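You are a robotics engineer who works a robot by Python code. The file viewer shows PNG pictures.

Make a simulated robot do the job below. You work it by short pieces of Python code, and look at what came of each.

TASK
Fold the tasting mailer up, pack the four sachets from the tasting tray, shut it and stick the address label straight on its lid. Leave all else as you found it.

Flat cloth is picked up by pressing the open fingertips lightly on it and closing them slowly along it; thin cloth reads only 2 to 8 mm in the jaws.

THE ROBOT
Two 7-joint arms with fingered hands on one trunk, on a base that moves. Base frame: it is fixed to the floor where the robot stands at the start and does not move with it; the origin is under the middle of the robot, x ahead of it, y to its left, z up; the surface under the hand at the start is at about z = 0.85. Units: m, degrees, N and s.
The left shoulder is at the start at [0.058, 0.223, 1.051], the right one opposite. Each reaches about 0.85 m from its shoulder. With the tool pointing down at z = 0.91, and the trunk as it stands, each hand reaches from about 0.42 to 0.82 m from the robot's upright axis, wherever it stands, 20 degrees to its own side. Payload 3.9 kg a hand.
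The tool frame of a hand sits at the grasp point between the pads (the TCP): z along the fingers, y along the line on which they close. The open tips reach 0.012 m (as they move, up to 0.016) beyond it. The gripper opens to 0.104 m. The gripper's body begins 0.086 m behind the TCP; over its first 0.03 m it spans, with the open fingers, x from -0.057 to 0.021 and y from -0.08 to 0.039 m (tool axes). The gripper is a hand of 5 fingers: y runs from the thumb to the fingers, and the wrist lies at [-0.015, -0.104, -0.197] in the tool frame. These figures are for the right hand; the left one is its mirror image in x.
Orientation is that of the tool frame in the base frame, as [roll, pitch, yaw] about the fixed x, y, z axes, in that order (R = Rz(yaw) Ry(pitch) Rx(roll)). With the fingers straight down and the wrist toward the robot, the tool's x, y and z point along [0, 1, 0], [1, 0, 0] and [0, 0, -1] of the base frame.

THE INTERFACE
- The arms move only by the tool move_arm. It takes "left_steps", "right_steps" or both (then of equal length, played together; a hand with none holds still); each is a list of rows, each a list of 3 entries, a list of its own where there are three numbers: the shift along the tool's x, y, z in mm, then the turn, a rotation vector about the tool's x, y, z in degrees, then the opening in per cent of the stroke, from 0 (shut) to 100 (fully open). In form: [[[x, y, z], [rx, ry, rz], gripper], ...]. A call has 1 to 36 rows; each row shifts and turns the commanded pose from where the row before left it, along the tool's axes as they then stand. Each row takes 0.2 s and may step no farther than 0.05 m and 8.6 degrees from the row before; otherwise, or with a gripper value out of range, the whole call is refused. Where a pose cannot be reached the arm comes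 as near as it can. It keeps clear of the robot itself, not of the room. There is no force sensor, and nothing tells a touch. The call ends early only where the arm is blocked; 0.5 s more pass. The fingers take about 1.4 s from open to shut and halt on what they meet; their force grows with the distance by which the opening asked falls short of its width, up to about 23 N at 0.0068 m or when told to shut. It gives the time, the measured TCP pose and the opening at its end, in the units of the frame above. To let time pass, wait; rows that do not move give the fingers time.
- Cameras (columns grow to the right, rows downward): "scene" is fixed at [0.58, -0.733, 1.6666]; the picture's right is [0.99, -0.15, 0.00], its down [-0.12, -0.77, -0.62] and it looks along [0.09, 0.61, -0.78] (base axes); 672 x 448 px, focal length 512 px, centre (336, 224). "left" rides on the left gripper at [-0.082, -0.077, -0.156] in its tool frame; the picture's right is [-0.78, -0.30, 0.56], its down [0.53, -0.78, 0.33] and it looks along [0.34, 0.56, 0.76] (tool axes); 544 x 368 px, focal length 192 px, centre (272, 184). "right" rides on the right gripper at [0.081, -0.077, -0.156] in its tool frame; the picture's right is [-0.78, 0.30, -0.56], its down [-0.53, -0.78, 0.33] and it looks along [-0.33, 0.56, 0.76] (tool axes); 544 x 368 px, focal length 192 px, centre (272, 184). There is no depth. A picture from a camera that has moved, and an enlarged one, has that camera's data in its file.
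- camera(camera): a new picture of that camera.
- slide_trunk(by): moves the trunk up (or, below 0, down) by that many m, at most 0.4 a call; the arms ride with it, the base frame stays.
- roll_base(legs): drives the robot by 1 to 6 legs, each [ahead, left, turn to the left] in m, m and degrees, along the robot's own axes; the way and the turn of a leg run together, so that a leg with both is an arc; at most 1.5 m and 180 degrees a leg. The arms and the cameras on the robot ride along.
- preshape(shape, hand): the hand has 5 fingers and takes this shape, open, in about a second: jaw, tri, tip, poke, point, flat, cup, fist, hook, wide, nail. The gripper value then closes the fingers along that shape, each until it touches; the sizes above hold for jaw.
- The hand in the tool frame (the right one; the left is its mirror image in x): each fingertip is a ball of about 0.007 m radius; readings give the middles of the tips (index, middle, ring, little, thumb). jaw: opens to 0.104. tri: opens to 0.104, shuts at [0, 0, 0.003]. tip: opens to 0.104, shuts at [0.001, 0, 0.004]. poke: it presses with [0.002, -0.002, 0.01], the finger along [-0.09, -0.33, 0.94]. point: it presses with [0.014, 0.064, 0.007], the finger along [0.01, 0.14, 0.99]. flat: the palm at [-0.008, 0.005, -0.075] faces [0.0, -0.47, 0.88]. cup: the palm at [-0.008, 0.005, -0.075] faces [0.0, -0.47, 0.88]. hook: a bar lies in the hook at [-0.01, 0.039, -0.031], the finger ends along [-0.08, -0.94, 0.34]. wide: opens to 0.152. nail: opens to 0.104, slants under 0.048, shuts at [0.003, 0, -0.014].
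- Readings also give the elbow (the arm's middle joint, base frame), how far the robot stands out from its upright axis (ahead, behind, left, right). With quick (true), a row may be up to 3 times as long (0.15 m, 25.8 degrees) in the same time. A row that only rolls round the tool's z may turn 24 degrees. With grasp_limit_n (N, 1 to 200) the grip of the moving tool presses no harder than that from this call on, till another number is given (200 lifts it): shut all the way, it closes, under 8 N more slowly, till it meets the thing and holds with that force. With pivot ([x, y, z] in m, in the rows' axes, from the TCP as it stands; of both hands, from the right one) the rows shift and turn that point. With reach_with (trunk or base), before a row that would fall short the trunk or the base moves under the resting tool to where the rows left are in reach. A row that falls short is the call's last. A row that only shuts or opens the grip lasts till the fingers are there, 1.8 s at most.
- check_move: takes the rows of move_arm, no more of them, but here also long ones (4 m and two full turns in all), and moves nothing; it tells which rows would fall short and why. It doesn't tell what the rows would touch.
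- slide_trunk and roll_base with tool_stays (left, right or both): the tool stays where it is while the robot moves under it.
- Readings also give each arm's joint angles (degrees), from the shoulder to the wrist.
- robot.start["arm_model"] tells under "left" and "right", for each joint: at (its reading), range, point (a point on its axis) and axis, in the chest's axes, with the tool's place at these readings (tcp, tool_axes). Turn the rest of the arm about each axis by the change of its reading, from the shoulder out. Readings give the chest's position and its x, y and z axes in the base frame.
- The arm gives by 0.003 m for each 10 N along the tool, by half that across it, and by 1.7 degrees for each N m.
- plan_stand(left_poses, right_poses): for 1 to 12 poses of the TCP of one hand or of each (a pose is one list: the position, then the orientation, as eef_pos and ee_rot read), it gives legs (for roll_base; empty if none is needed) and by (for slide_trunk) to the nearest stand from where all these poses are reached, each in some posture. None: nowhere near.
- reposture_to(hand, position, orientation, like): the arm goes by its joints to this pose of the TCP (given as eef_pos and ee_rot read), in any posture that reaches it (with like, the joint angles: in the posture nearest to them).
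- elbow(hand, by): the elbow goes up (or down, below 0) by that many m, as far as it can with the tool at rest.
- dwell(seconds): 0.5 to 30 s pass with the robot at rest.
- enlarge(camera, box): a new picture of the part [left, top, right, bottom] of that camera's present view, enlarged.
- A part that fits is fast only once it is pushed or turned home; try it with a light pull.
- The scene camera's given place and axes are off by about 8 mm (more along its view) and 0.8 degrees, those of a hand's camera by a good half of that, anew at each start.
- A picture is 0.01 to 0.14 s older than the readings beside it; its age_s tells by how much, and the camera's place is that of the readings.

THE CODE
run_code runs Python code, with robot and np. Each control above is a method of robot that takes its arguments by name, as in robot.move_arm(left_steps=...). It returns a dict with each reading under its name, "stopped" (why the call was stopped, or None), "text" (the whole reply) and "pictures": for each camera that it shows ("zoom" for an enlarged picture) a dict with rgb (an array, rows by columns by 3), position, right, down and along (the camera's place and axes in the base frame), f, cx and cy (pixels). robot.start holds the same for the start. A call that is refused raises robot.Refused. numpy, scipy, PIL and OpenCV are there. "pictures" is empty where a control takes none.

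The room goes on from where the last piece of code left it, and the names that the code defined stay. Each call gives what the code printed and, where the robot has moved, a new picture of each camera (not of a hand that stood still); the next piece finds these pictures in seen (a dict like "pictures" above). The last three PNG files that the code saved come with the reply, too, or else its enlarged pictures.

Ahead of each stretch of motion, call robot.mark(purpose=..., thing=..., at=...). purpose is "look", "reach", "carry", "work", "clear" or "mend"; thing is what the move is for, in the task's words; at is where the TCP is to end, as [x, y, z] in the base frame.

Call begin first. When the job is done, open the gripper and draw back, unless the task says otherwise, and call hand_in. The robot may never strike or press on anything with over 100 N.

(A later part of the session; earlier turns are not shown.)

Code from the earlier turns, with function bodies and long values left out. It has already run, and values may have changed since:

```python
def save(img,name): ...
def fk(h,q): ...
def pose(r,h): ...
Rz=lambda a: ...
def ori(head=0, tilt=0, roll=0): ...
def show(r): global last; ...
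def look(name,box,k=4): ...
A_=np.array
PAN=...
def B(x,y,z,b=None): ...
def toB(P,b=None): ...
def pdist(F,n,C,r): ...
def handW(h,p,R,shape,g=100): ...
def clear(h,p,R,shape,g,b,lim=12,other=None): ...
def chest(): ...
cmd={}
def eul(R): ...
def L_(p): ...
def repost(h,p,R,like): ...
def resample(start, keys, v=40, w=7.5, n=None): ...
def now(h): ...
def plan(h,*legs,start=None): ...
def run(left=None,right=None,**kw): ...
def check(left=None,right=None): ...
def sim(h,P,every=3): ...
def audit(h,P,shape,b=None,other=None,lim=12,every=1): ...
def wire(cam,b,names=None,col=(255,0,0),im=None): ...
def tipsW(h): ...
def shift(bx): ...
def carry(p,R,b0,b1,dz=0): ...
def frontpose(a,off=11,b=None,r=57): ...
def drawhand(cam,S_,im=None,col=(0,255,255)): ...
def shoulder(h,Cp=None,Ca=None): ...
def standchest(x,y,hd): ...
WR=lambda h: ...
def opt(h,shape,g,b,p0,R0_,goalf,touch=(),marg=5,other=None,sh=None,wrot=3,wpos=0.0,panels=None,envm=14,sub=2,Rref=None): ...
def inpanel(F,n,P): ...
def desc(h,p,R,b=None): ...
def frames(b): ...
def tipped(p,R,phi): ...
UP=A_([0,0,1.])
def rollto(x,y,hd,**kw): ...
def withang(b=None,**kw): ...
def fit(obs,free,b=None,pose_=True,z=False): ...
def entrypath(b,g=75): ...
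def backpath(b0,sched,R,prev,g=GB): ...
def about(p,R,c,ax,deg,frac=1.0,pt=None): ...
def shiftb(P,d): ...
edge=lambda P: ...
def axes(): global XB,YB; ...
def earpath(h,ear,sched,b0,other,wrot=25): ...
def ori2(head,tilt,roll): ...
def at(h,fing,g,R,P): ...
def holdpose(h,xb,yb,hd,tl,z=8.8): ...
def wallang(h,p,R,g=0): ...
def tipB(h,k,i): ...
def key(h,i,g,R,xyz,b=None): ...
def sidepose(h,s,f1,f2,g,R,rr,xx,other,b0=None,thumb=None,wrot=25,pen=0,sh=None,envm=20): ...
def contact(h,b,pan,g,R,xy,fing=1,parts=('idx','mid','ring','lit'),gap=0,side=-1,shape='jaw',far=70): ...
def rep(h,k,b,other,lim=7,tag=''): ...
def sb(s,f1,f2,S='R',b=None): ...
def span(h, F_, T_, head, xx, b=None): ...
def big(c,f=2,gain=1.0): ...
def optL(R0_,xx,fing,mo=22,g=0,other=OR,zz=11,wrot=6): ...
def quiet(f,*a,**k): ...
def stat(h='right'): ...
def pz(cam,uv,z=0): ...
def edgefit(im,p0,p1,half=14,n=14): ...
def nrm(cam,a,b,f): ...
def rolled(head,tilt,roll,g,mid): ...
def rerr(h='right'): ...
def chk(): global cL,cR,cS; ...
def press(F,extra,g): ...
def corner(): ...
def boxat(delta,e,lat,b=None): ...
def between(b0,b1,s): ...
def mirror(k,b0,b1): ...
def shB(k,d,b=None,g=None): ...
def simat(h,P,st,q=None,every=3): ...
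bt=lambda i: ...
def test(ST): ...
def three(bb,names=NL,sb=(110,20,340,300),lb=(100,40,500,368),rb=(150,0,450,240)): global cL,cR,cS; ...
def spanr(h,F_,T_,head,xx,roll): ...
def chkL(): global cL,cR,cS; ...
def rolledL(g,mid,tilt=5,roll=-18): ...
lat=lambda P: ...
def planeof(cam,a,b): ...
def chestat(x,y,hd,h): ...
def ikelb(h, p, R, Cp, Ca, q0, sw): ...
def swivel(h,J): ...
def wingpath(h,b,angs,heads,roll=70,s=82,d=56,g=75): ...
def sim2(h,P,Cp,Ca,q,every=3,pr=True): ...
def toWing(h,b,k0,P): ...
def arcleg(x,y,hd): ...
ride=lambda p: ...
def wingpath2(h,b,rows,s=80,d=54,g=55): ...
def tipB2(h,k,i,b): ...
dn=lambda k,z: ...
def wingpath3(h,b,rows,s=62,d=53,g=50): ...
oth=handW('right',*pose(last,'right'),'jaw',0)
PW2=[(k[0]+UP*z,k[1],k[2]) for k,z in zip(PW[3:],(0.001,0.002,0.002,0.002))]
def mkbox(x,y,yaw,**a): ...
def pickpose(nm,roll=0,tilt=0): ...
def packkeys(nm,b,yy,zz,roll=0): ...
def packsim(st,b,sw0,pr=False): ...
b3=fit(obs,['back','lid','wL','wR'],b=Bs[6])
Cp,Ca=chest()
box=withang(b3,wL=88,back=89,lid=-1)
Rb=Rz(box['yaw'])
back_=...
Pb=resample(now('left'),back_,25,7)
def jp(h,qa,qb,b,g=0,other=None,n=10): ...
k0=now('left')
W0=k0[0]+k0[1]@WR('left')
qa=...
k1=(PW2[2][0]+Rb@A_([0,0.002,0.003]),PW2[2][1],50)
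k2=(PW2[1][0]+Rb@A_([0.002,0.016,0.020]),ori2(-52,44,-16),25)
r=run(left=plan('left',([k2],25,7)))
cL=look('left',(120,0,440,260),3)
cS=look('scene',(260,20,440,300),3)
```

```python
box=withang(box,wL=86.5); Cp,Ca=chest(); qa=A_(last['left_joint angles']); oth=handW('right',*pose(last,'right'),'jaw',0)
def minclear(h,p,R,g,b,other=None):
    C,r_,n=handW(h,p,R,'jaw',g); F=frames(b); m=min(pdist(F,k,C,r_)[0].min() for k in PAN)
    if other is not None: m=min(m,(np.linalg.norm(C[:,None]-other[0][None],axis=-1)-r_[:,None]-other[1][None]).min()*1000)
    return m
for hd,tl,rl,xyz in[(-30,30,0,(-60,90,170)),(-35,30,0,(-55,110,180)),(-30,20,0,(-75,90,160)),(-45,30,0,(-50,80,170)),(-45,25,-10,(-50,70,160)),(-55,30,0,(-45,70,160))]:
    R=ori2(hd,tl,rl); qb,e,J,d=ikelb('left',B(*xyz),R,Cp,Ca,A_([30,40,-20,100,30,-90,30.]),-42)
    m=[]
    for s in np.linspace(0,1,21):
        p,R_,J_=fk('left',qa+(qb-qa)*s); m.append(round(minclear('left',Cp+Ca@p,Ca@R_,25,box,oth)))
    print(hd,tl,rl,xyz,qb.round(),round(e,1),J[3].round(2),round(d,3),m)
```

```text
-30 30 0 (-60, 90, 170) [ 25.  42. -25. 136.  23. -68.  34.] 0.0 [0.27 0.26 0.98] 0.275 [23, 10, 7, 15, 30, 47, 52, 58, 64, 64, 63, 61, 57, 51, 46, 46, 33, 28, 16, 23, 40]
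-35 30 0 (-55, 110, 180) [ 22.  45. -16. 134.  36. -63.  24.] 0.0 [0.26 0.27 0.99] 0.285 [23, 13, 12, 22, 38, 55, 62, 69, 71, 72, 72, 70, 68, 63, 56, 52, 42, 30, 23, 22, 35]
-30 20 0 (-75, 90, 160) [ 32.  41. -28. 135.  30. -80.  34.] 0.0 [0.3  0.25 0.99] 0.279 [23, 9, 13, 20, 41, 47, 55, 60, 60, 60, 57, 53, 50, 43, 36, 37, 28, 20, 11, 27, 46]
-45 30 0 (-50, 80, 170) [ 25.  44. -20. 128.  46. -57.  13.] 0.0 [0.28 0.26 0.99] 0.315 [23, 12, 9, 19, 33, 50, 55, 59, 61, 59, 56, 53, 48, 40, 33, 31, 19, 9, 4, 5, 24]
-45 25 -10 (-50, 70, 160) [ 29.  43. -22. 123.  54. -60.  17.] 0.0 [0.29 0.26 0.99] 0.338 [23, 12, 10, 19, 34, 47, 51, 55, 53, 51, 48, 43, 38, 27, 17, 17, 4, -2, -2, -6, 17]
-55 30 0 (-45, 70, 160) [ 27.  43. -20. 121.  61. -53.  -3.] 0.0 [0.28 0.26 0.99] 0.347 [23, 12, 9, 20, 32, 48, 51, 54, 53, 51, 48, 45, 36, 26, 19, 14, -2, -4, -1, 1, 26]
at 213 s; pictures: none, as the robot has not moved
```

```python
R=ori2(-36,27,0); pt=B(-60,116,183); qb,e,J,d=ikelb('left',pt,R,Cp,Ca,A_([30,40,-20,100,30,-90,30.]),-43)
m=[round(minclear('left',Cp+Ca@fk('left',qa+(qb-qa)*s)[0],Ca@fk('left',qa+(qb-qa)*s)[1],25,box,oth)) for s in np.linspace(0,1,21)]
print(qb.round(),J[3].round(2),d,m)
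assert min(m)>=10
robot.mark(purpose='reach',thing='mailer floor (to hold it)',at=L_(B(-3,34,9)))
r=repost('left',pt,R,qb); print(lat(r['left_elbow']))
Cp,Ca=chest()
kf=(*holdpose('left',-6,34,-12,0),0)
keys=[(B(-62,66,140),ori2(-25,12,0),5),(B(-25,38,85),ori2(-14,3,0),0),(kf[0]+UP*0.02,kf[1],0)]
P=plan('left',(keys,40,7.5),([kf],10,5)); audit('left',P,'jaw',box,other=oth,lim=15)
sim2('left',P,Cp,Ca,A_(last['left_joint angles']),2)
```

```text
[ 24.  45. -15. 134.  40. -67.  22.] [0.27 0.27 0.99] 0.2850560030632593 [23, 13, 15, 26, 45, 59, 67, 72, 75, 77, 77, 76, 72, 69, 60, 53, 48, 35, 27, 27, 40]
t 216.2 stopped None
left [0.5736, -0.0265, 1.034] [153.0, 0.0, 60.0] w 0.0238 jaw q [33.9, 61.0, -32.0, 134.2, 39.2, -55.1, 37.7] elb [0.2731, 0.322, 1.0672]
right [0.6473, -0.1907, 0.8611] [179.5, 0.5, 168.0] w 0.0 jaw q [76.2, 15.4, -90.7, 62.5, -74.4, 49.9, 133.4] elb [0.4058, -0.4866, 1.1179]
0.3316335480088346
4 HANDS idx2-idx1 35
5 HANDS cam-cam 27
6 base:midT 12(-3,42) | table:midT 15 | HANDS cam-cam 25
7 base:midT 2(-3,42) | table:midT 5 | HANDS cam-cam 23
  0 [ 40.  52. -37. 133.  35. -69.  41.] 0.0 elb [0.31 0.29 1.04] lat 0.30 sw -29 d 0.29
  2 [ 47.  38. -46. 125.  29. -87.  47.] 0.0 elb [0.36 0.23 1.02] lat 0.23 sw -35 d 0.33
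  4 [ 48.  28. -51. 109.  24. -90.  51.] 0.0 elb [0.38 0.18 1.01] lat 0.18 sw -38 d 0.40
  6 [ 45.  27. -52. 102.  22. -84.  51.] 0.0 elb [0.37 0.17 0.99] lat 0.17 sw -38 d 0.43
  7 [ 45.  27. -53. 101.  21. -83.  51.] 0.0 elb [0.37 0.17 0.99] lat 0.17 sw -38 d 0.43
at 216 s; pictures: scene, left
```

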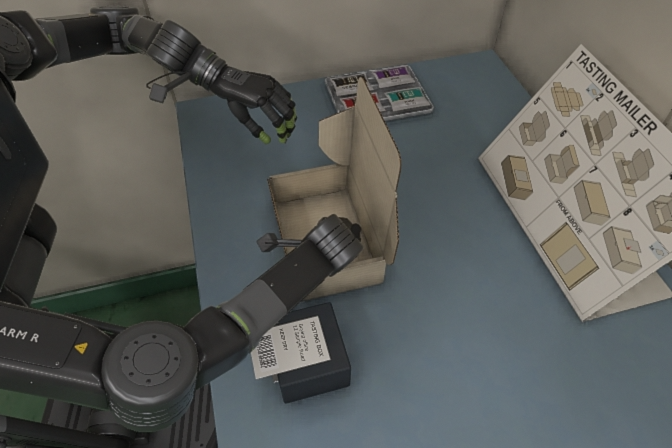

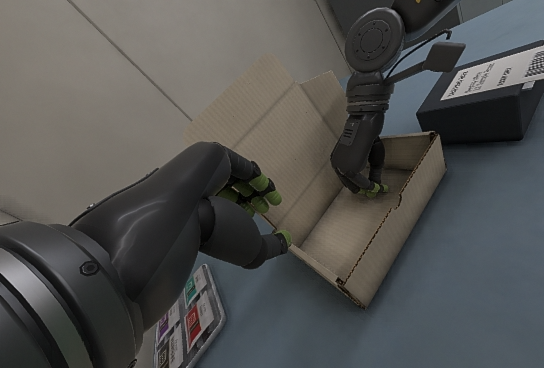

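```python
print(last['stands out'],(pose(last,'left')[0]-pt)*1000,rerr('left')); print(r['text'][-700:])
cs=look('scene',(40,0,220,70),6); save(big(cs,1,1.6),'a.png')
cl=look('left',(60,0,300,368),2); save(big(cl,1,1.3),'c.png')
```

```text
[0.603, 0.358, 0.582, 0.358] [ 0.0587 -0.8354 -1.5   ] [-0.  -0.  -0.3]
2, -55.1, 37.7]
left_elbow: [0.2731, 0.322, 1.0672]
right_eef_pos: [0.6473, -0.1907, 0.8611]
right_ee_rot: [179.5, 0.5, 168.0]
right_gripper_width: 0.0
right_shape: jaw
right_fingertips: [[0.0047, -0.0066, -0.0016], [-0.0114, -0.0037, -0.0009], [-0.027, 0.0018, -0.0018], [-0.0431, 0.0061, -0.0127], [-0.0007, 0.0126, -0.0055]]
right_joint angles: [76.2, 15.4, -90.7, 62.5, -74.4, 49.9, 133.4]
right_elbow: [0.4058, -0.4866, 1.1179]
trunk travel left (down, up): [-0.315, 0.076]
robot x, y, heading: [0.1088, -0.171, -4.9]
stands out: [0.603, 0.358, 0.582, 0.358]
chest position: [0.0849, -0.1672, 1.2008]
chest axes: [[0.9963, -0.0832, -0.0225], [0.0832, 0.9965, -0.0005], [0.0225, -0.0014, 0.9997]]
at 216 s; pictures: a.png, c.png
```

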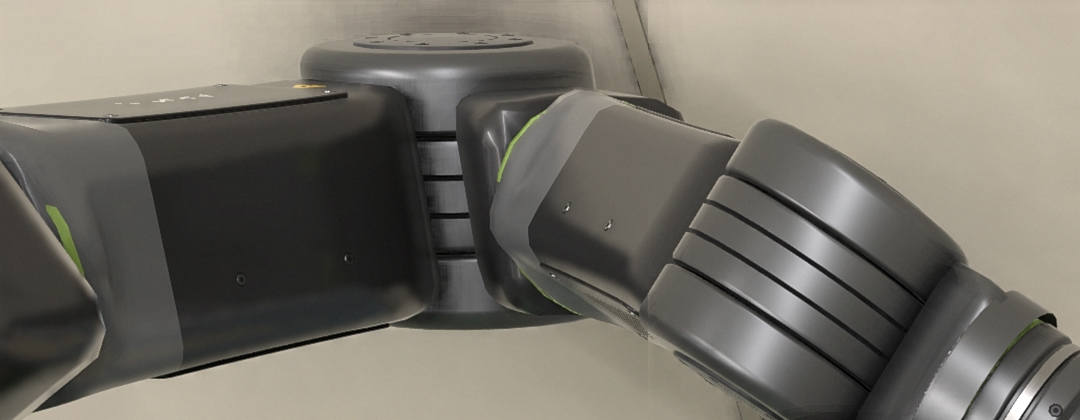

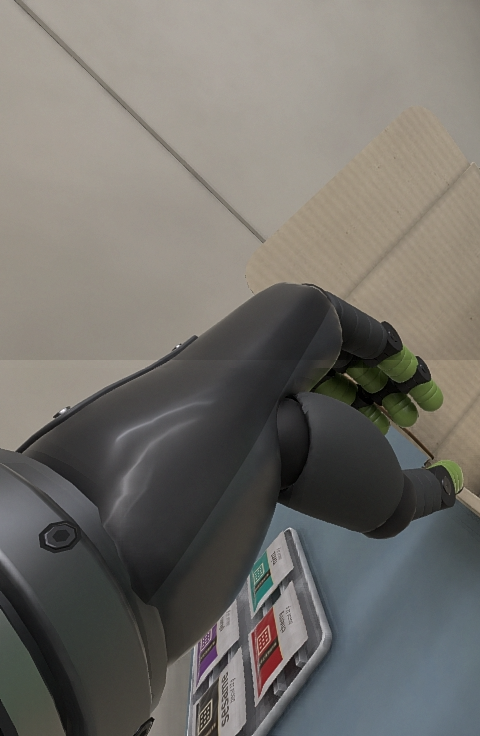

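```python
kf=(*holdpose('left',-6,37,-10,0),0)
keys=[(B(-62,66,140),ori2(-25,12,0),5),(B(-25,40,85),ori2(-13,3,0),0),(kf[0]+UP*0.02,kf[1],0)]
P=plan('left',(keys,40,7.5),([dn(kf,4)],10,5))
PR=[now('right')]*(len(P)-2)+[dn(now('right'),-4),dn(now('right'),-7.5)]
robot.mark(purpose='reach',thing='mailer floor (to hold it)',at=L_(kf[0]))
r=run(left=P,right=PR); stat('left'); print(lat(r['left_elbow']))
Fb=withang(box); Fb['c']=A_([0.72,-0.12,0.8525]); Fb['yaw']=-18; Cp,Ca=chest()
for h in('left','right'):
    sim2(h,[(*carry(*cmd[h],box,between(box,Fb,s)),0) for s in np.linspace(0,1,5)],Cp,Ca,A_(last[h+'_joint angles']),2)
```

```text
t 218.4 stopped None
left [0.6329, -0.1008, 0.8647] [179.4, 0.1, 86.4] w 0.0 jaw q [43.3, 26.3, -51.3, 101.6, 19.4, -84.2, 52.1] elb [0.3618, 0.1645, 0.9871]
right [0.6452, -0.1923, 0.8609] [179.8, 0.2, 168.0] w 0.0 jaw q [76.4, 15.6, -90.8, 62.9, -74.4, 50.2, 133.8] elb [0.4106, -0.4881, 1.1183]
left err mm [ 0.1 -0.7  3.8] deg [-0.1 -0.6  0.1] tips [[-5.2, 4.8, 4.6], [10.6, 4.0, 3.6], [26.9, 4.2, -0.2], [43.2, 5.9, -11.8], [0.7, 0.4, 1.0]]
right err mm [ 0.2 -0.7  6.8] deg [ 0.2 -0.2  0.1] tips [[7.6, -6.0, -0.4], [-10.7, -4.1, -0.1], [-27.4, 2.9, 0.3], [-43.1, 6.1, -12.7], [-0.8, 13.9, -4.9]]
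t 218.4 err [ 0.1 -0.7  3.8] other [ 0.1 -0.7  6.8] w 0.0 tips y [28.8 44.6 60.6 76.4 35.4] z [ 7.7  8.6 12.4 24.  11.2] tool y [4.8 4.  4.2 5.9 0.4]
0.16516626768041143
  0 [ 43.  26. -52. 101.  19. -84.  52.] 0.0 elb [0.36 0.16 0.98] lat 0.16 sw -40 d 0.43
  2 [ 48.  27. -51.  91.  30. -72.  35.] 0.0 elb [0.38 0.17 1.  ] lat 0.17 sw -37 d 0.47
  4 [ 53.  26. -50.  77.  43. -63.  13.] 0.0 elb [0.4  0.16 1.02] lat 0.16 sw -37 d 0.52
  0 [ 76.  15. -91.  62. -74.  50. 133.] 0.0 elb [ 0.41 -0.48  1.11] lat -0.48 sw -3 d 0.56
  2 [ 77.  13. -94.  60. -79.  44. 148.] 0.0 elb [ 0.41 -0.47  1.12] lat -0.47 sw -0 d 0.57
  4 [ 79.   9. -98.  56. -85.  39. 164.] 0.0 elb [ 0.42 -0.45  1.13] lat -0.45 sw 3 d 0.57
at 218 s; pictures: scene, left
```

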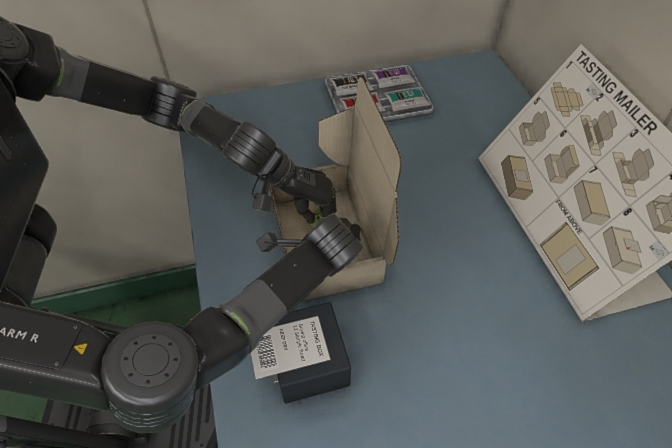

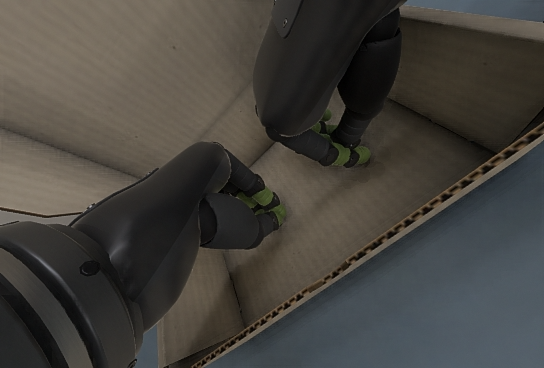

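```python
Fc=withang(box); Fc['c']=A_([0.72,-0.12,0.8525]); Fc['yaw']=-21
ss=(0,0.08,0.25,0.45,0.65,0.85,0.96,1,1)
KL=[dn((*carry(*cmd['left'],box,between(box,Fc,s)),0),2) for s in ss]
KR=[]
for s in ss:
    p,R=carry(*cmd['right'],box,between(box,Fc,s)); KR.append((p+UP*0.0005,Rz(5*s)@R,0))
KL[-1]=dn(KL[-1],5)
robot.mark(purpose='carry',thing='mailer',at=L_(KL[-1][0]))
r=run(left=KL,right=KR)
box=withang(Fc); box['yaw']=-17
cS=look('scene',(260,30,480,320),3); save(wire(cS,box,['base','lid','tuck','wL','wR','front','sR']),'b.png')
cL=look('left',(100,0,544,368),2); save(wire(cL,box,['base','front','iR','iL']),'c.png')
```

```text
t 220.4 stopped None
left [0.7223, -0.0855, 0.8636] [179.2, 0.3, 59.0] w 0.0 jaw q [54.2, 26.8, -51.7, 76.0, 47.5, -60.9, 10.1] elb [0.3985, 0.1614, 1.0296]
right [0.6929, -0.1712, 0.8611] [179.9, 0.0, 145.7] w 0.0 jaw q [79.5, 9.6, -96.8, 56.8, -83.7, 40.5, 161.7] elb [0.4224, -0.4532, 1.1288]
left err mm [-1.8 -2.   9.7] deg [-0.7 -0.5  0. ] tips [[-7.1, 2.1, 3.1], [11.1, 3.2, 3.2], [26.9, 3.2, -0.4], [43.2, 5.9, -11.8], [2.0, 0.3, 1.1]]
right err mm [-0.1 -0.7  6.5] deg [ 0.1 -0.1  0.1] tips [[7.6, -6.0, -0.4], [-10.7, -4.1, -0.1], [-27.4, 2.9, 0.3], [-43.1, 6.1, -12.7], [-0.8, 13.9, -4.9]]
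at 221 s; pictures: scene, right, left, b.png, c.png
```

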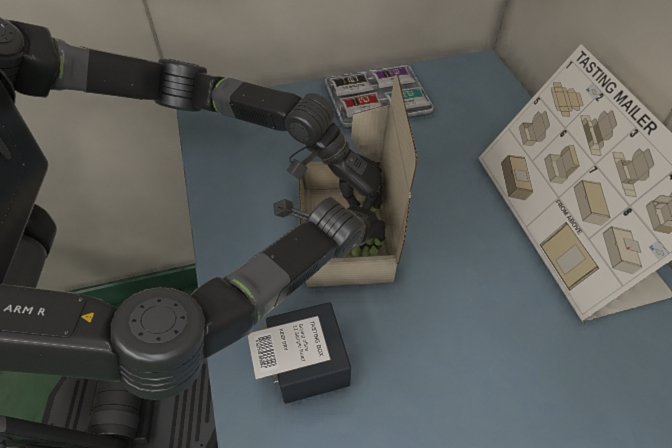

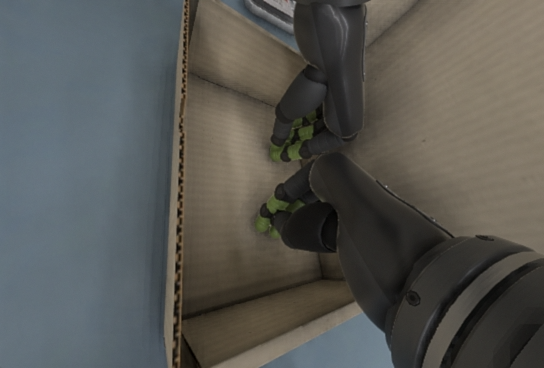

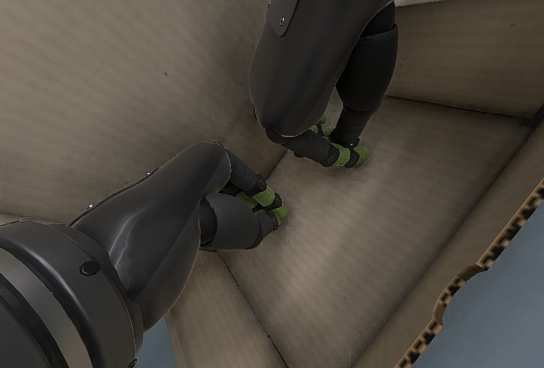

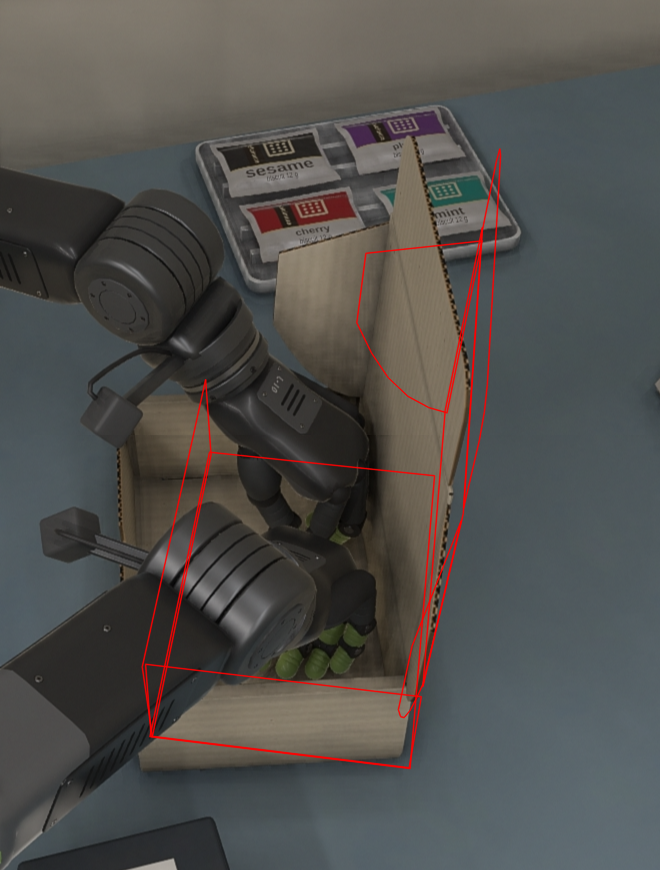

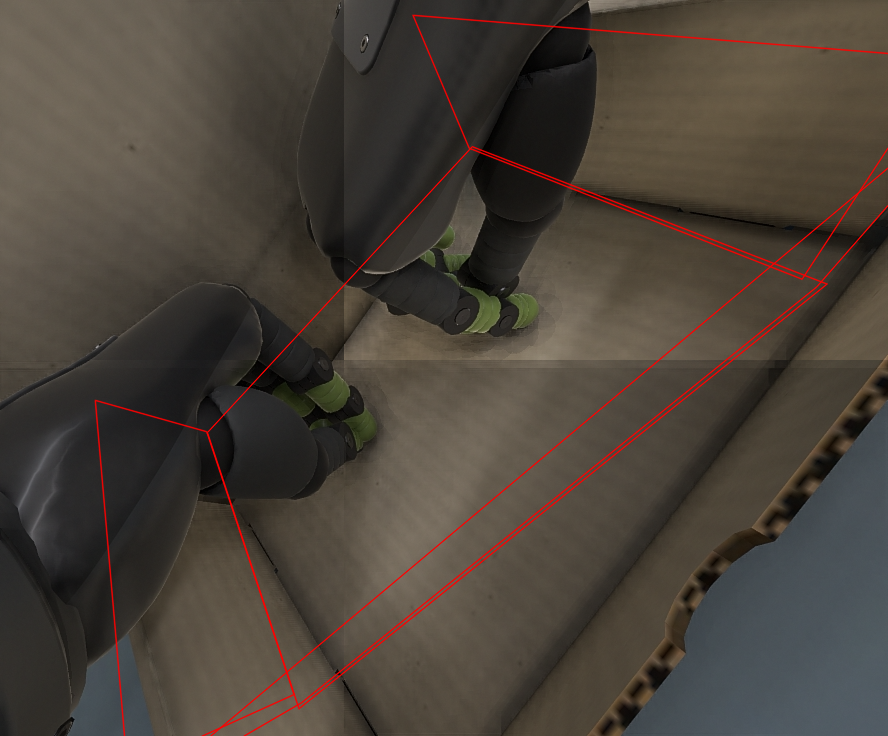

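```python
cR=look('right',(150,0,400,368),2.5); save(cR['rgb'],'a.png')
obs=[(cS,'base',(-81,-123.5,-1.3),(141,770)),(cS,'base',(80,-123.5,-1.3),(401,756)),(cS,'sR',(80.5,-200,-1.3),(410,679)),(cS,'lid',(310.5,-113,0),(451,490)),
(cS,'wL',(280,179,0),(279,252)),(cS,'wL',(223.5,179,0),(274,318)),(cS,'iL',(-76.5,279.5,-1.3),(135,479)),(cS,'tuck',(378,93,0),(412,136)),(cL,'iR',(-76.5,-279.5,-1.3),(852,236))]
box=fit(obs,['lid','wL'],b=box); XB=Rz(box['yaw'])@A_([1,0,0.]);YB=Rz(box['yaw'])@A_([0,1.,0]); Rb=Rz(box['yaw'])
save(wire(cS,box,['base','lid','tuck','wL','wR','front','sR']),'b.png'); save(wire(cR,box,['base','back','front','iL','iR']),'a.png')
for h in('left','right'): print(toB(pose(last,h)[0]).round(),clear(h,*pose(last,h),'jaw',0,box,25))
```

```text
c [ 0.6921 -0.1179  0.8525] yaw -4.7 {'front': 87.8, 'back': 89.0, 'lid': -0.4, 'wR': 14.9, 'eBR': 90.7, 'sR': 90.0, 'eFR': 90.0, 'tR': 80.0, 'iR': 101.0, 'eBL': 92.0, 'eFL': 88.0, 'sL': 90.0, 'tL': 80.0, 'iL': 101.0, 'wL': 86.5} tip None res [ 4. -1.  4. -3.  8.  1.  3.  1. -1. -2. -0.  2.  4. -6. -1. -3.  6.  2.]
[27. 35. 11.] base:midT 0(36,42) | back:lit1 -1(132,63) | lid:lit1 4(155,66) | wL:wrist 13(235,219) | table:midT 3
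[  5. -53.   9.] base:midT -2(16,-55) | back:lit1 13(129,-51) | lid:lit1 15(153,-56) | tR:th1 24(-13,-247) | iR:th1 23(-13,-203) | table:midT 1
at 224 s; pictures: b.png, a.png
```

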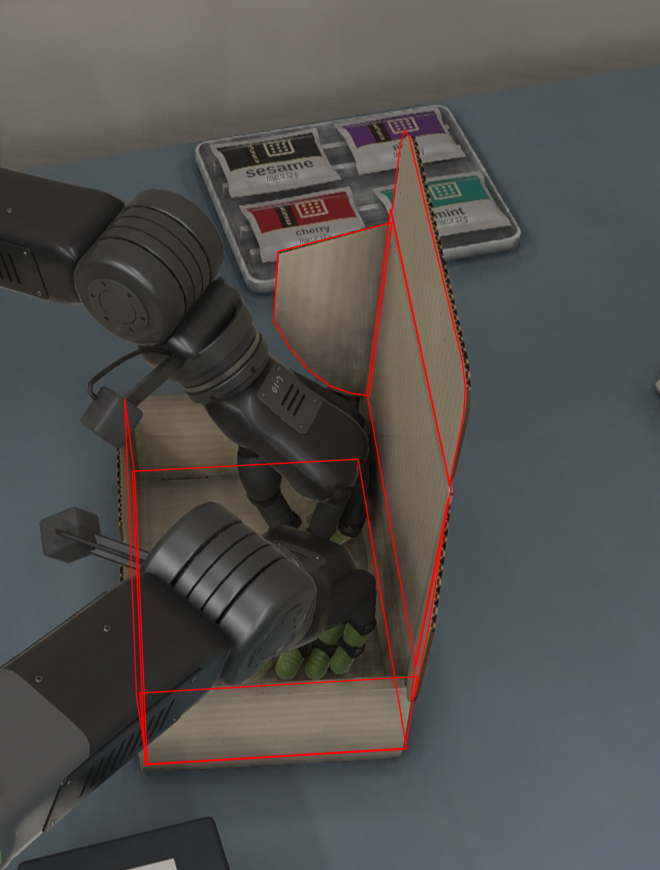

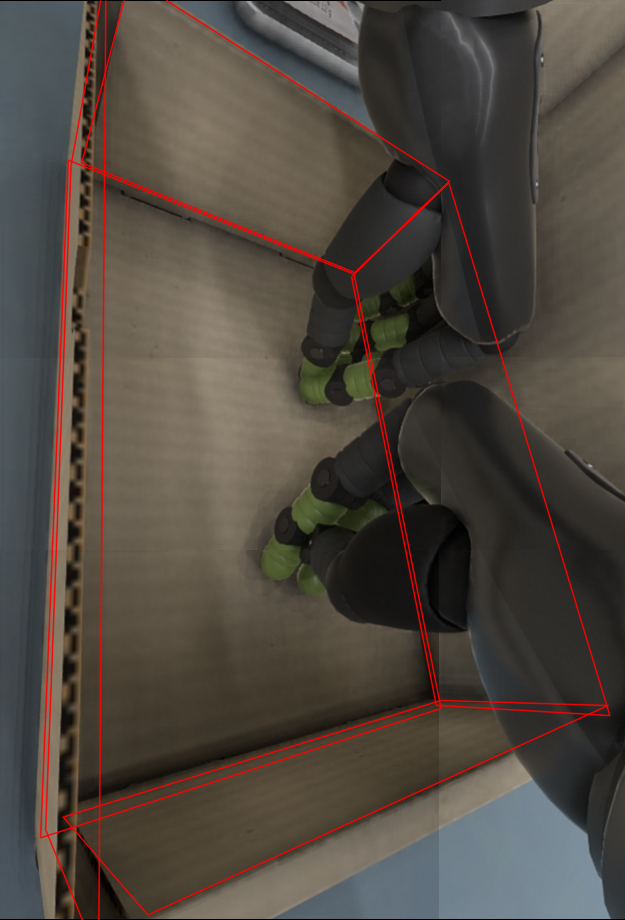

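```python
box['c']=A_([0.691,-0.1205,0.8525])
def packkeys(nm,b,yy,zz,roll=0,hx=32,tx=-3):
    p,R=pickpose(nm,roll); Y=b['yaw']
    return [(p,R,90),(p+UP*0.045,R,90),(B(-5,230,112,b),ori(Y+hx-4,tx+3,0),90),(B(-58,160,114,b),ori(Y+hx,tx,0),90),(B(-62,75,112,b),ori(Y+hx-12,tx+2,0),90),(B(-8,yy,104,b),ori(Y,0,0),90),(B(-2,yy,70,b),ori(Y,0,0),90),(B(-2,yy,zz,b),ori(Y,0,0),90)]
b=withang(box,wR=87)
for st in[(0.112,-0.085,-42,1.24),(0.112,-0.09,-44,1.22),(0.112,-0.07,-40,1.24)]:
    for sw in(-48,):
        K=packsim(st,b,sw)
audit('left',resample(K[1][0],K[1][1:],10,8),'jaw',b,lim=14,every=2)
rows=[(0,50,32,38,89,0),(18,54,33,35,91,4),(45,58,35,32,92,7),(68,60,37,28,91,5),(90,58,38,26,89,1),(112,54,40,21,88,-2),(136,47,43,16,87,-5)]
PW,Bs=wingpath3('right',box,rows); oth=handW('left',*pose(last,'left'),'jaw',0)
for rw,k,bb in zip(rows,PW,Bs):
    print(rw[0],'tips',[tipB('right',k,i).round().tolist() for i in(0,1,4)],clear('right',*k[:2],'jaw',k[2],bb,15,other=oth))
Cp,Ca=chest(); k0=now('right')
keys=[(k0[0]+UP*0.06,k0[1],5),(k0[0]+UP*0.112-YB*0.005,ori2(72,6,6),15),(B(-5,-150,130),ori2(62,22,22),40),(B(15,-200,128),ori2(55,28,32),50),(PW[0][0]+Rb@A_([-0.02,-0.036,-0.002]),PW[0][1],50),(PW[0][0]+Rb@A_([0.002,-0.031,0]),PW[0][1],50),(PW[0][0]+Rb@A_([0.003,-0.016,0]),PW[0][1],50),(PW[0][0]+Rb@A_([-0.004,0,0]),PW[0][1],50)]
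PP=resample(k0,keys[:5],38,7.5)+keys[5:]; audit('right',resample(k0,PP,8,3),'jaw',box,every=2,other=oth)
q=sim2('right',PP+PW[1:],Cp,Ca,A_(last['right_joint angles']),2)
```

```text
(0.112, -0.085, -42, 1.24) [ 0.691  -0.1205] -4.716052262954808 -48 sh [0.261 0.08 ] lat max 0.348 zmin 0.980 d 0.309-0.593 err 0.0 
    [ -39.   36.  -34.   47.    9. -113.   13.] [ 32.  71.  47. 129.  40. -49.  89.]
(0.112, -0.09, -44, 1.22) [ 0.691  -0.1205] -4.716052262954808 -48 sh [0.271 0.066] lat max 0.336 zmin 0.970 d 0.291-0.583 err 0.0 
    [ -41.   38.  -34.   52.   13. -113.   14.] [ 34.  73.  56. 133.  45. -51.  92.]
(0.112, -0.07, -40, 1.24) [ 0.691  -0.1205] -4.716052262954808 -48 sh [0.255 0.1  ] lat max 0.370 zmin 0.980 d 0.321-0.592 err 0.0 
    [ -39.   35.  -42.   48.    7. -113.   16.] [ 39.  75.  40. 126.  41. -50.  96.]
0 table:idxT 20
46 wL:ring1 10(232,198)
48 wL:lit2 4(220,189)
50 wL:lit1 14(239,170)
56 lid:mid1 13(185,43)
58 back:mid1 14(165,43) | lid:mid1 13(165,43)
60 base:midT 10(52,43) | back:mid1 12(145,43) | table:midT 13
61 base:midT 1(52,43) | back:mid1 12(135,43) | table:midT 3
0 tips [[92.0, -165.0, 137.0], [103.0, -172.0, 126.0], [47.0, -196.0, 108.0]] wR:idxT -0(219,-165)
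18 tips [[66.0, -165.0, 136.0], [79.0, -172.0, 126.0], [25.0, -199.0, 106.0]] wR:idxT -0(219,-164)
45 tips [[38.0, -155.0, 131.0], [51.0, -162.0, 122.0], [0.0, -192.0, 99.0]] wR:idxT -0(219,-164)
68 tips [[27.0, -139.0, 132.0], [42.0, -146.0, 124.0], [-7.0, -177.0, 98.0]] wR:idxT -0(219,-165)
90 tips [[29.0, -120.0, 137.0], [43.0, -127.0, 130.0], [-5.0, -157.0, 102.0]] wR:idxT -0(219,-165)
112 tips [[36.0, -100.0, 140.0], [50.0, -108.0, 134.0], [2.0, -134.0, 103.0]] wR:idxT -0(219,-165)
136 tips [[49.0, -81.0, 142.0], [63.0, -91.0, 138.0], [14.0, -111.0, 102.0]] lid:ring2 11(230,-110) | wR:midT -0(217,-148)
0 base:midT -1(17,-51) | back:lit1 12(131,-48) | table:midT 2 | HANDS mid1-idx1 29
2 back:lit1 12(147,-47) | table:midT 18 | HANDS mid1-idx1 27
4 lid:lit1 12(162,-47) | HANDS mid1-idx1 26
6 lid:lit1 12(178,-46) | HANDS mid1-idx1 25
8 lid:lit1 11(194,-45) | HANDS mid1-palm 26
10 lid:lit1 11(209,-44) | HANDS mid1-palm 31
12 lid:lit1 11(224,-46)
14 lid:lit1 11(237,-54)
16 lid:lit1 11(239,-73)
18 lid:lit1 11(242,-92) | wR:palm 11(277,-131)
20 lid:lit1 11(244,-111) | wR:palm 6(276,-152)
22 wR:palm 2(275,-173)
24 wR:lit1 -0(262,-180)
26 wR:lit1 -8(247,-173)
28 wR:ring1 -5(247,-176)
30 wR:mid1 -0(254,-186)
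32 wR:mid2 6(227,-193)
34 wR:idx2 12(232,-200)
44 wR:idxT 9(219,-162)
  0 [ 82.  10. -96.  59. -83.  43. 164.] 0.0 elb [ 0.42 -0.46  1.15] lat -0.46 sw 3 d 0.57
  2 [ 84.  12. -88.  57. -73.  51. 149.] 0.0 elb [ 0.42 -0.47  1.16] lat -0.47 sw -4 d 0.57
  4 [ 80.  20. -80.  60. -65.  53. 143.] 0.0 elb [ 0.4  -0.51  1.14] lat -0.51 sw -10 d 0.57
  6 [ 74.  31. -74.  67. -58.  50. 144.] 0.0 elb [ 0.37 -0.57  1.12] lat -0.56 sw -13 d 0.55
  8 [ 68.  36. -68.  65. -50.  49. 143.] 0.0 elb [ 0.35 -0.59  1.1 ] lat -0.58 sw -16 d 0.55
  10 [ 64.  33. -62.  53. -44.  48. 140.] 0.0 elb [ 0.35 -0.58  1.08] lat -0.57 sw -21 d 0.58
  12 [ 67.  27. -62.  44. -44.  51. 138.] 0.0 elb [ 0.37 -0.55  1.09] lat -0.54 sw -23 d 0.60
  14 [ 65.  30. -63.  54. -45.  48. 137.] 0.0 elb [ 0.36 -0.56  1.08] lat -0.56 sw -21 d 0.58
  16 [ 60.  33. -62.  66. -46.  42. 132.] 0.0 elb [ 0.34 -0.58  1.06] lat -0.57 sw -22 d 0.55
  18 [ 61.  33. -67.  76. -54.  23. 137.] 0.0 elb [ 0.34 -0.58  1.06] lat -0.57 sw -19 d 0.52
  19 [ 67.  33. -81.  81. -54.   3. 141.] 0.0 elb [ 0.35 -0.58  1.09] lat -0.57 sw -9 d 0.51
at 224 s; pictures: none, as the robot has not moved
```

```python
piv=tipsW('right')[1]; kl=now('left'); up=(kl[0]+UP*0.0098,kl[1],0)
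KL=[up,up]; KR=[dn(now('right'),3.5)]*2
for a in(1.5,5,9,12.5,14.5):
    p,R=about(up[0],up[1],piv,UP,-a,frac=0.55); KL.append((p+XB*0.002*a/14,R,0)); KR.append(KR[-1])
Rn=Rz(-13)@XB
KL+=[(KL[-1][0]-Rn*0.004-UP*0.002,KL[-1][1],0)]; KL+=[dn(KL[-1],7),dn(KL[-1],13)]; KR+=[KR[-1],dn(KR[-1],-4),dn(KR[-1],-8)]
robot.mark(purpose='carry',thing='mailer',at=L_(KL[-1][0]))
r=run(left=KL,right=KR)
b=withang(box); b['c']=about(box['c'],np.eye(3),piv,UP,-12)[0]; b['yaw']-=12
cS=look('scene',(260,30,480,320),3); save(wire(cS,b,['base','lid','tuck','wL','wR','front','sR']),'b.png')
cR=look('right',(150,0,400,368),2.5); save(wire(cR,b,['base','back','front','iL','iR']),'a.png')
```

```text
t 226.9 stopped None
left [0.7481, -0.0934, 0.8634] [178.6, -0.1, 51.3] w 0.0 jaw q [57.6, 23.0, -51.2, 65.1, 55.5, -57.8, -5.5] elb [0.4134, 0.1422, 1.0399]
right [0.6938, -0.1716, 0.8637] [179.9, 0.1, 145.7] w 0.0 jaw q [79.7, 9.8, -96.6, 56.8, -83.5, 40.7, 161.4] elb [0.4245, -0.4545, 1.132]
left err mm [ 2.3 -1.7 14.7] deg [-0.8 -1.2  0.3] tips [[-7.0, 1.7, 4.1], [11.1, 3.2, 3.2], [27.7, 1.7, 0.0], [43.2, 5.9, -11.8], [1.8, 0.9, 1.6]]
right err mm [ 0.8 -1.1  4.6] deg [ 0.  -0.1  0.1] tips [[7.3, -4.9, -0.2], [-10.7, -4.1, -0.1], [-28.3, 4.2, 0.3], [-43.1, 6.1, -12.7], [-0.8, 13.9, -4.9]]
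at 228 s; pictures: scene, left, b.png, a.png
```

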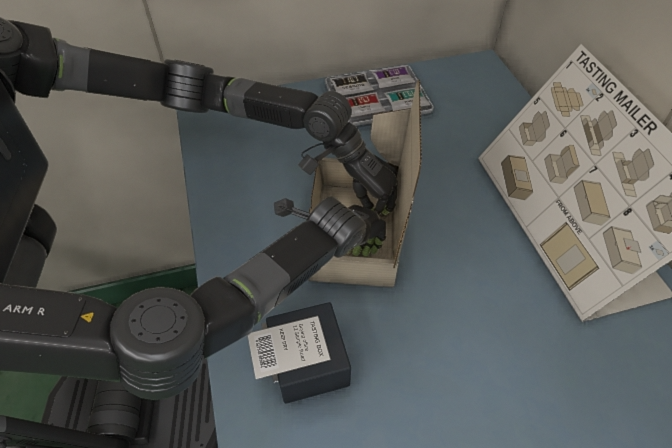

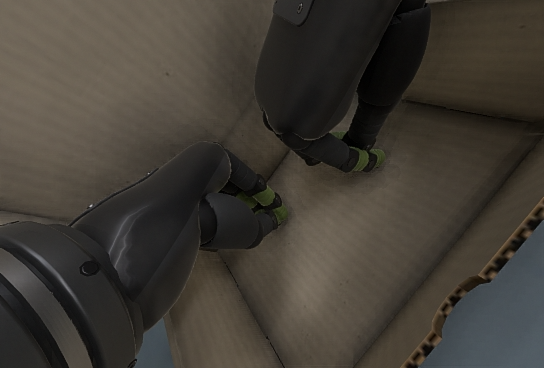

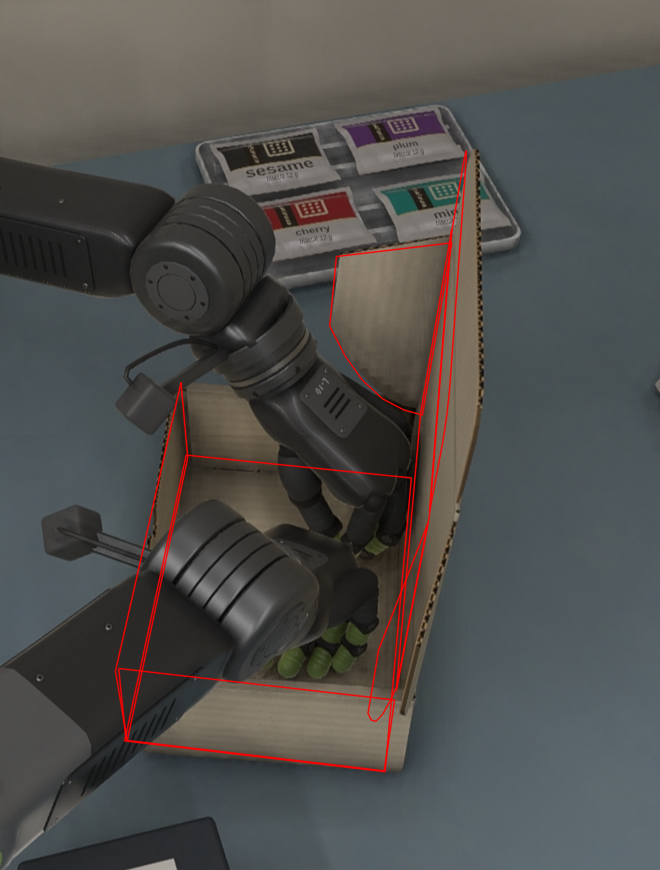

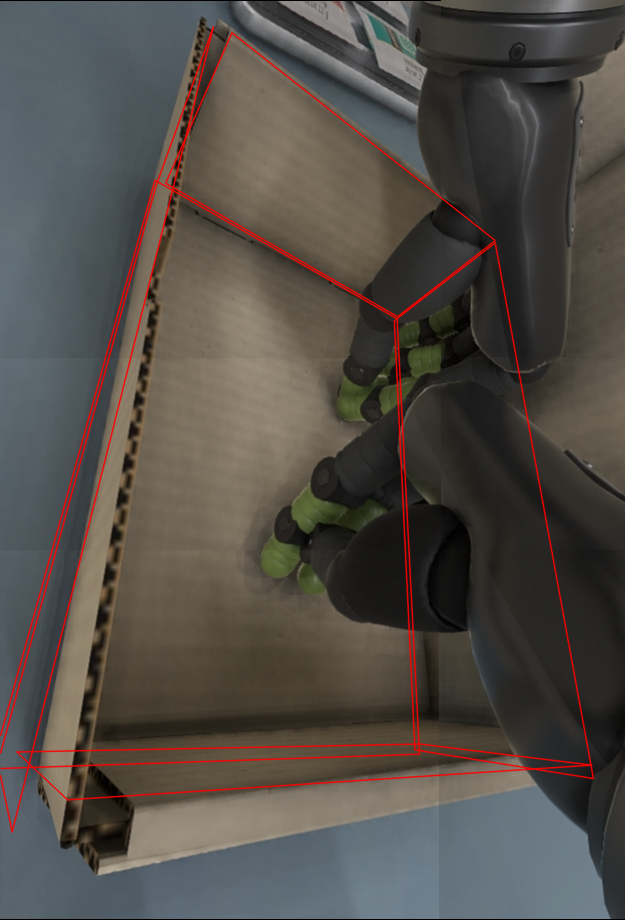

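```python
obs=[(cS,'base',(-81,-123.5,-1.3),(140,753)),(cS,'base',(80,-123.5,-1.3),(401,769)),(cS,'sR',(80.5,-200,-1.3),(408,690)),(cS,'lid',(310.5,-113,0),(457,510)),
(cS,'wL',(280,179,0),(335,255)),(cS,'wL',(223.5,179,0),(330,322)),(cS,'tuck',(378,93,0),(477,150)),(cS,'wR',(223.5,-179,0),(404,713)),(cR,'front',(-155.5,-121.3,0),(68,843)),(cR,'front',(-155.5,121.3,0),(202,18))]
box=fit(obs,['lid','wL','wR','front'],b=withang(b,back=88)); XB=Rz(box['yaw'])@A_([1,0,0.]);YB=Rz(box['yaw'])@A_([0,1.,0]); Rb=Rz(box['yaw'])
save(wire(cS,box,['base','lid','tuck','wL','wR','front','sR']),'b.png')
for h in('left','right'): print(toB(pose(last,h)[0]).round(),clear(h,*pose(last,h),'jaw',0,box,25))
rows=[(0,50,32,38,88,-1),(18,54,33,35,90,3),(45,58,35,32,91,6),(68,60,37,28,90,5),(90,58,38,26,89,1),(112,54,40,21,88,-2),(135,48,43,16,87,-4)]
PW,Bs=wingpath3('right',box,rows); oth=handW('left',*pose(last,'left'),'jaw',0)
for rw,k,bb in zip(rows,PW,Bs):
    print(rw[0],'tips',[tipB('right',k,i).round().tolist() for i in(0,1,4)],clear('right',*k[:2],'jaw',k[2],bb,15,other=oth))
Cp,Ca=chest(); k0=now('right')
keys=[(k0[0]+UP*0.06-XB*0.008,k0[1],5),(B(-25,-72,118),ori2(68,4,8),12),(B(-25,-150,128),ori2(58,20,24),35),(B(5,-207,126),ori2(52,28,34),50),(PW[0][0]+Rb@A_([-0.02,-0.036,-0.002]),PW[0][1],50),(PW[0][0]+Rb@A_([0.002,-0.031,0]),PW[0][1],50),(PW[0][0]+Rb@A_([0.003,-0.016,0]),PW[0][1],50),(PW[0][0]+Rb@A_([-0.004,0,0]),PW[0][1],50)]
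PP=resample(k0,keys[:5],38,7.5)+keys[5:]; audit('right',resample(k0,PP,8,3),'jaw',box,every=3,other=oth)
q=sim2('right',PP+PW[1:],Cp,Ca,A_(last['right_joint angles']),2)
```

```text
c [ 0.7066 -0.1187  0.8525] yaw -13.7 {'front': 88.3, 'back': 88.0, 'lid': -0.6, 'wR': 12.2, 'eBR': 90.7, 'sR': 90.0, 'eFR': 90.0, 'tR': 80.0, 'iR': 101.0, 'eBL': 92.0, 'eFL': 88.0, 'sL': 90.0, 'tL': 80.0, 'iL': 101.0, 'wL': 89.2} tip None res [-1. -4. -3. -1.  3.  6.  1. -1.  2. -1. -1.  1. -2. -2.  1. -4. -1.  0. -1.  3.]
[34. 34. 11.] base:idxT 0(32,28) | back:lit1 -6(133,64) | lid:lit1 -0(156,67) | wL:wrist 11(232,219) | table:idxT 3
[  0. -54.  11.] base:midT 1(11,-54) | back:lit1 20(131,-45) | lid:lit1 22(154,-49) | tR:th1 21(-14,-242) | iR:th1 20(-15,-200) | table:midT 3
0 tips [[95.0, -165.0, 136.0], [107.0, -172.0, 126.0], [51.0, -196.0, 108.0]] wR:idxT -0(219,-165)
18 tips [[69.0, -165.0, 136.0], [82.0, -172.0, 127.0], [28.0, -199.0, 107.0]] wR:idxT -0(219,-165)
45 tips [[41.0, -155.0, 132.0], [54.0, -162.0, 124.0], [3.0, -192.0, 101.0]] wR:idxT -0(219,-164)
68 tips [[30.0, -139.0, 132.0], [44.0, -146.0, 125.0], [-4.0, -177.0, 98.0]] wR:idxT -0(219,-165)
90 tips [[29.0, -120.0, 137.0], [43.0, -127.0, 130.0], [-5.0, -157.0, 102.0]] wR:idxT -0(219,-165)
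112 tips [[36.0, -100.0, 140.0], [50.0, -108.0, 134.0], [2.0, -134.0, 103.0]] wR:idxT -0(219,-165)
135 tips [[48.0, -82.0, 142.0], [61.0, -92.0, 137.0], [13.0, -113.0, 101.0]] lid:ring2 10(230,-111) | wR:midT -0(217,-148) | tR:thT 15(13,-214)
0 base:midT 4(9,-53) | table:midT 6 | HANDS mid1-idx1 32
3 HANDS mid1-palm 31
6 HANDS mid1-palm 31
9 HANDS mid1-palm 39
45 wR:idxT 7(219,-162)
  0 [ 83.  11. -97.  61. -84.  42. 166.] 0.0 elb [ 0.42 -0.46  1.15] lat -0.46 sw 4 d 0.56
  2 [ 87.  18. -93.  70. -79.  46. 169.] 0.0 elb [ 0.41 -0.5   1.18] lat -0.50 sw 1 d 0.54
  4 [ 87.  29. -94.  79. -71.  37. 170.] 0.0 elb [ 0.39 -0.56  1.18] lat -0.56 sw 3 d 0.51
  6 [ 81.  40. -89.  86. -65.  29. 169.] 0.0 elb [ 0.35 -0.61  1.15] lat -0.60 sw -1 d 0.49
  8 [ 70.  46. -79.  85. -55.  26. 161.] 0.0 elb [ 0.31 -0.63  1.12] lat -0.62 sw -6 d 0.49
  10 [ 62.  42. -67.  71. -46.  30. 149.] 0.0 elb [ 0.31 -0.61  1.08] lat -0.60 sw -14 d 0.54
  12 [ 64.  36. -67.  63. -46.  33. 148.] 0.0 elb [ 0.34 -0.59  1.08] lat -0.58 sw -16 d 0.56
  14 [ 64.  38. -68.  70. -47.  30. 147.] 0.0 elb [ 0.33 -0.6   1.08] lat -0.59 sw -15 d 0.54
  16 [ 60.  39. -68.  79. -50.  25. 142.] 0.0 elb [ 0.32 -0.6   1.07] lat -0.59 sw -16 d 0.51
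  18 [ 72.  38. -88.  85. -53.   2. 149.] 0.0 elb [ 0.34 -0.6   1.11] lat -0.59 sw -3 d 0.49
  19 [  79.   34. -101.   87.  -41.  -16.  141.] 0.0 elb [ 0.36 -0.58  1.14] lat -0.58 sw 7 d 0.48
at 228 s; pictures: b.png
```

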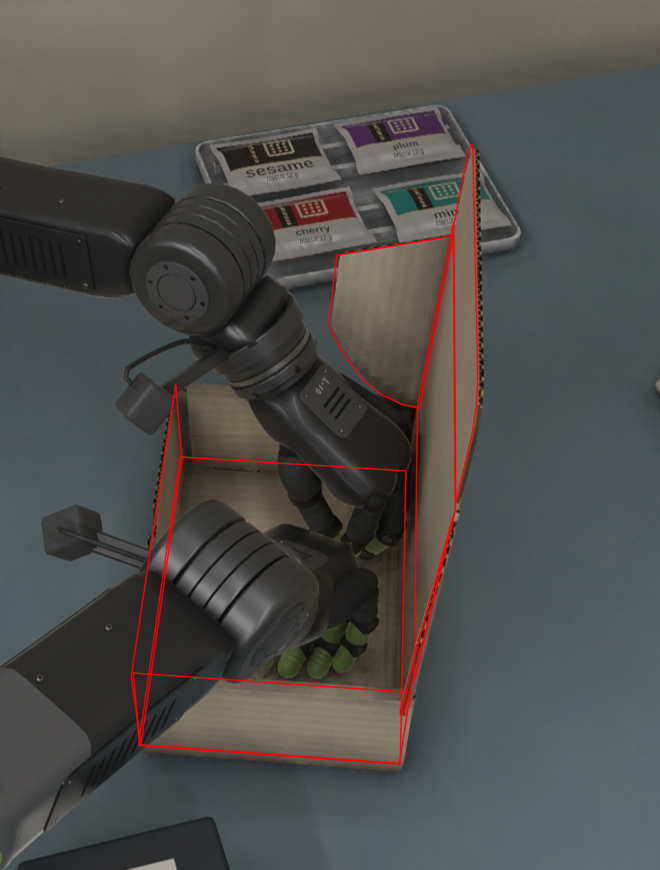

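```python
keys=[(k0[0]+UP*0.06-XB*0.008,ori2(72,5,0),5),(B(-25,-76,118),ori2(72,14,4),12),(B(-22,-150,128),ori2(64,26,18),35),(B(5,-207,126),ori2(55,30,31),50),(PW[0][0]+Rb@A_([-0.02,-0.036,-0.002]),PW[0][1],50),(PW[0][0]+Rb@A_([0.0,-0.031,0]),PW[0][1],50),(PW[0][0]+Rb@A_([0.001,-0.016,0]),PW[0][1],50),(PW[0][0]+Rb@A_([-0.006,-0.002,0]),PW[0][1],50)]
PP=resample(k0,keys[:5],38,7.5)+keys[5:]; audit('right',resample(k0,PP,8,3),'jaw',box,every=3,other=oth)
off=Rb@A_([0,-0.002,-0.002]); PW=[(k[0]+off,k[1],k[2]) for k in PW]
P=PP+resample(PP[-1],PW[1:3],14,6)
q=sim2('right',PP[:9],Cp,Ca,A_(last['right_joint angles']),2)
robot.mark(purpose='reach',thing='mailer lid right wing',at=L_(PP[-1][0]))
r=run(right=PP); print([toB(t).round(1).tolist() for t in tipsW('right')])
cR=look('right',(100,20,420,280),3); save(wire(cR,box,['lid','wR','sR']),'a.png')
```

```text
0 base:midT 4(9,-53) | table:midT 7 | HANDS mid1-idx1 33
3 HANDS mid1-palm 33
6 HANDS mid1-palm 34
44 wR:idxT 6(219,-165)
  0 [ 82.  13. -95.  62. -83.  40. 162.] 0.0 elb [ 0.42 -0.47  1.15] lat -0.47 sw 2 d 0.56
  2 [ 83.  24. -90.  77. -80.  37. 163.] 0.0 elb [ 0.4  -0.53  1.16] lat -0.53 sw -2 d 0.52
  4 [ 77.  35. -84.  84. -73.  32. 161.] 0.0 elb [ 0.36 -0.59  1.14] lat -0.58 sw -6 d 0.49
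  6 [ 69.  43. -76.  86. -63.  29. 157.] 0.0 elb [ 0.32 -0.62  1.11] lat -0.61 sw -9 d 0.49
  8 [ 62.  45. -68.  80. -53.  29. 154.] 0.0 elb [ 0.3  -0.63  1.09] lat -0.62 sw -13 d 0.51
t 231.8 stopped None
left [0.7482, -0.0936, 0.8634] [178.7, -0.2, 51.3] w 0.0 jaw q [57.6, 23.0, -51.2, 65.1, 55.4, -57.8, -5.5] elb [0.4134, 0.1422, 1.0399]
right [0.731, -0.3165, 0.9769] [147.7, -38.0, 126.6] w 0.017 jaw q [64.1, 36.4, -67.6, 67.1, -49.1, 29.8, 152.2] elb [0.3386, -0.5934, 1.0837]
right err mm [ 0.5 -1.3  2.8] deg [ 0.1 -0.2  0.1] tips [[6.3, -2.2, -4.1], [-11.6, 1.7, -7.9], [-28.6, 33.8, 0.1], [-42.3, 36.1, -12.1], [0.3, 10.5, -8.0]]
[[65.1, -187.3, 130.1], [79.2, -197.4, 123.2], [114.5, -185.9, 121.0], [125.4, -200.9, 121.6], [79.0, -187.6, 134.3]]
at 232 s; pictures: scene, right, a.png
```

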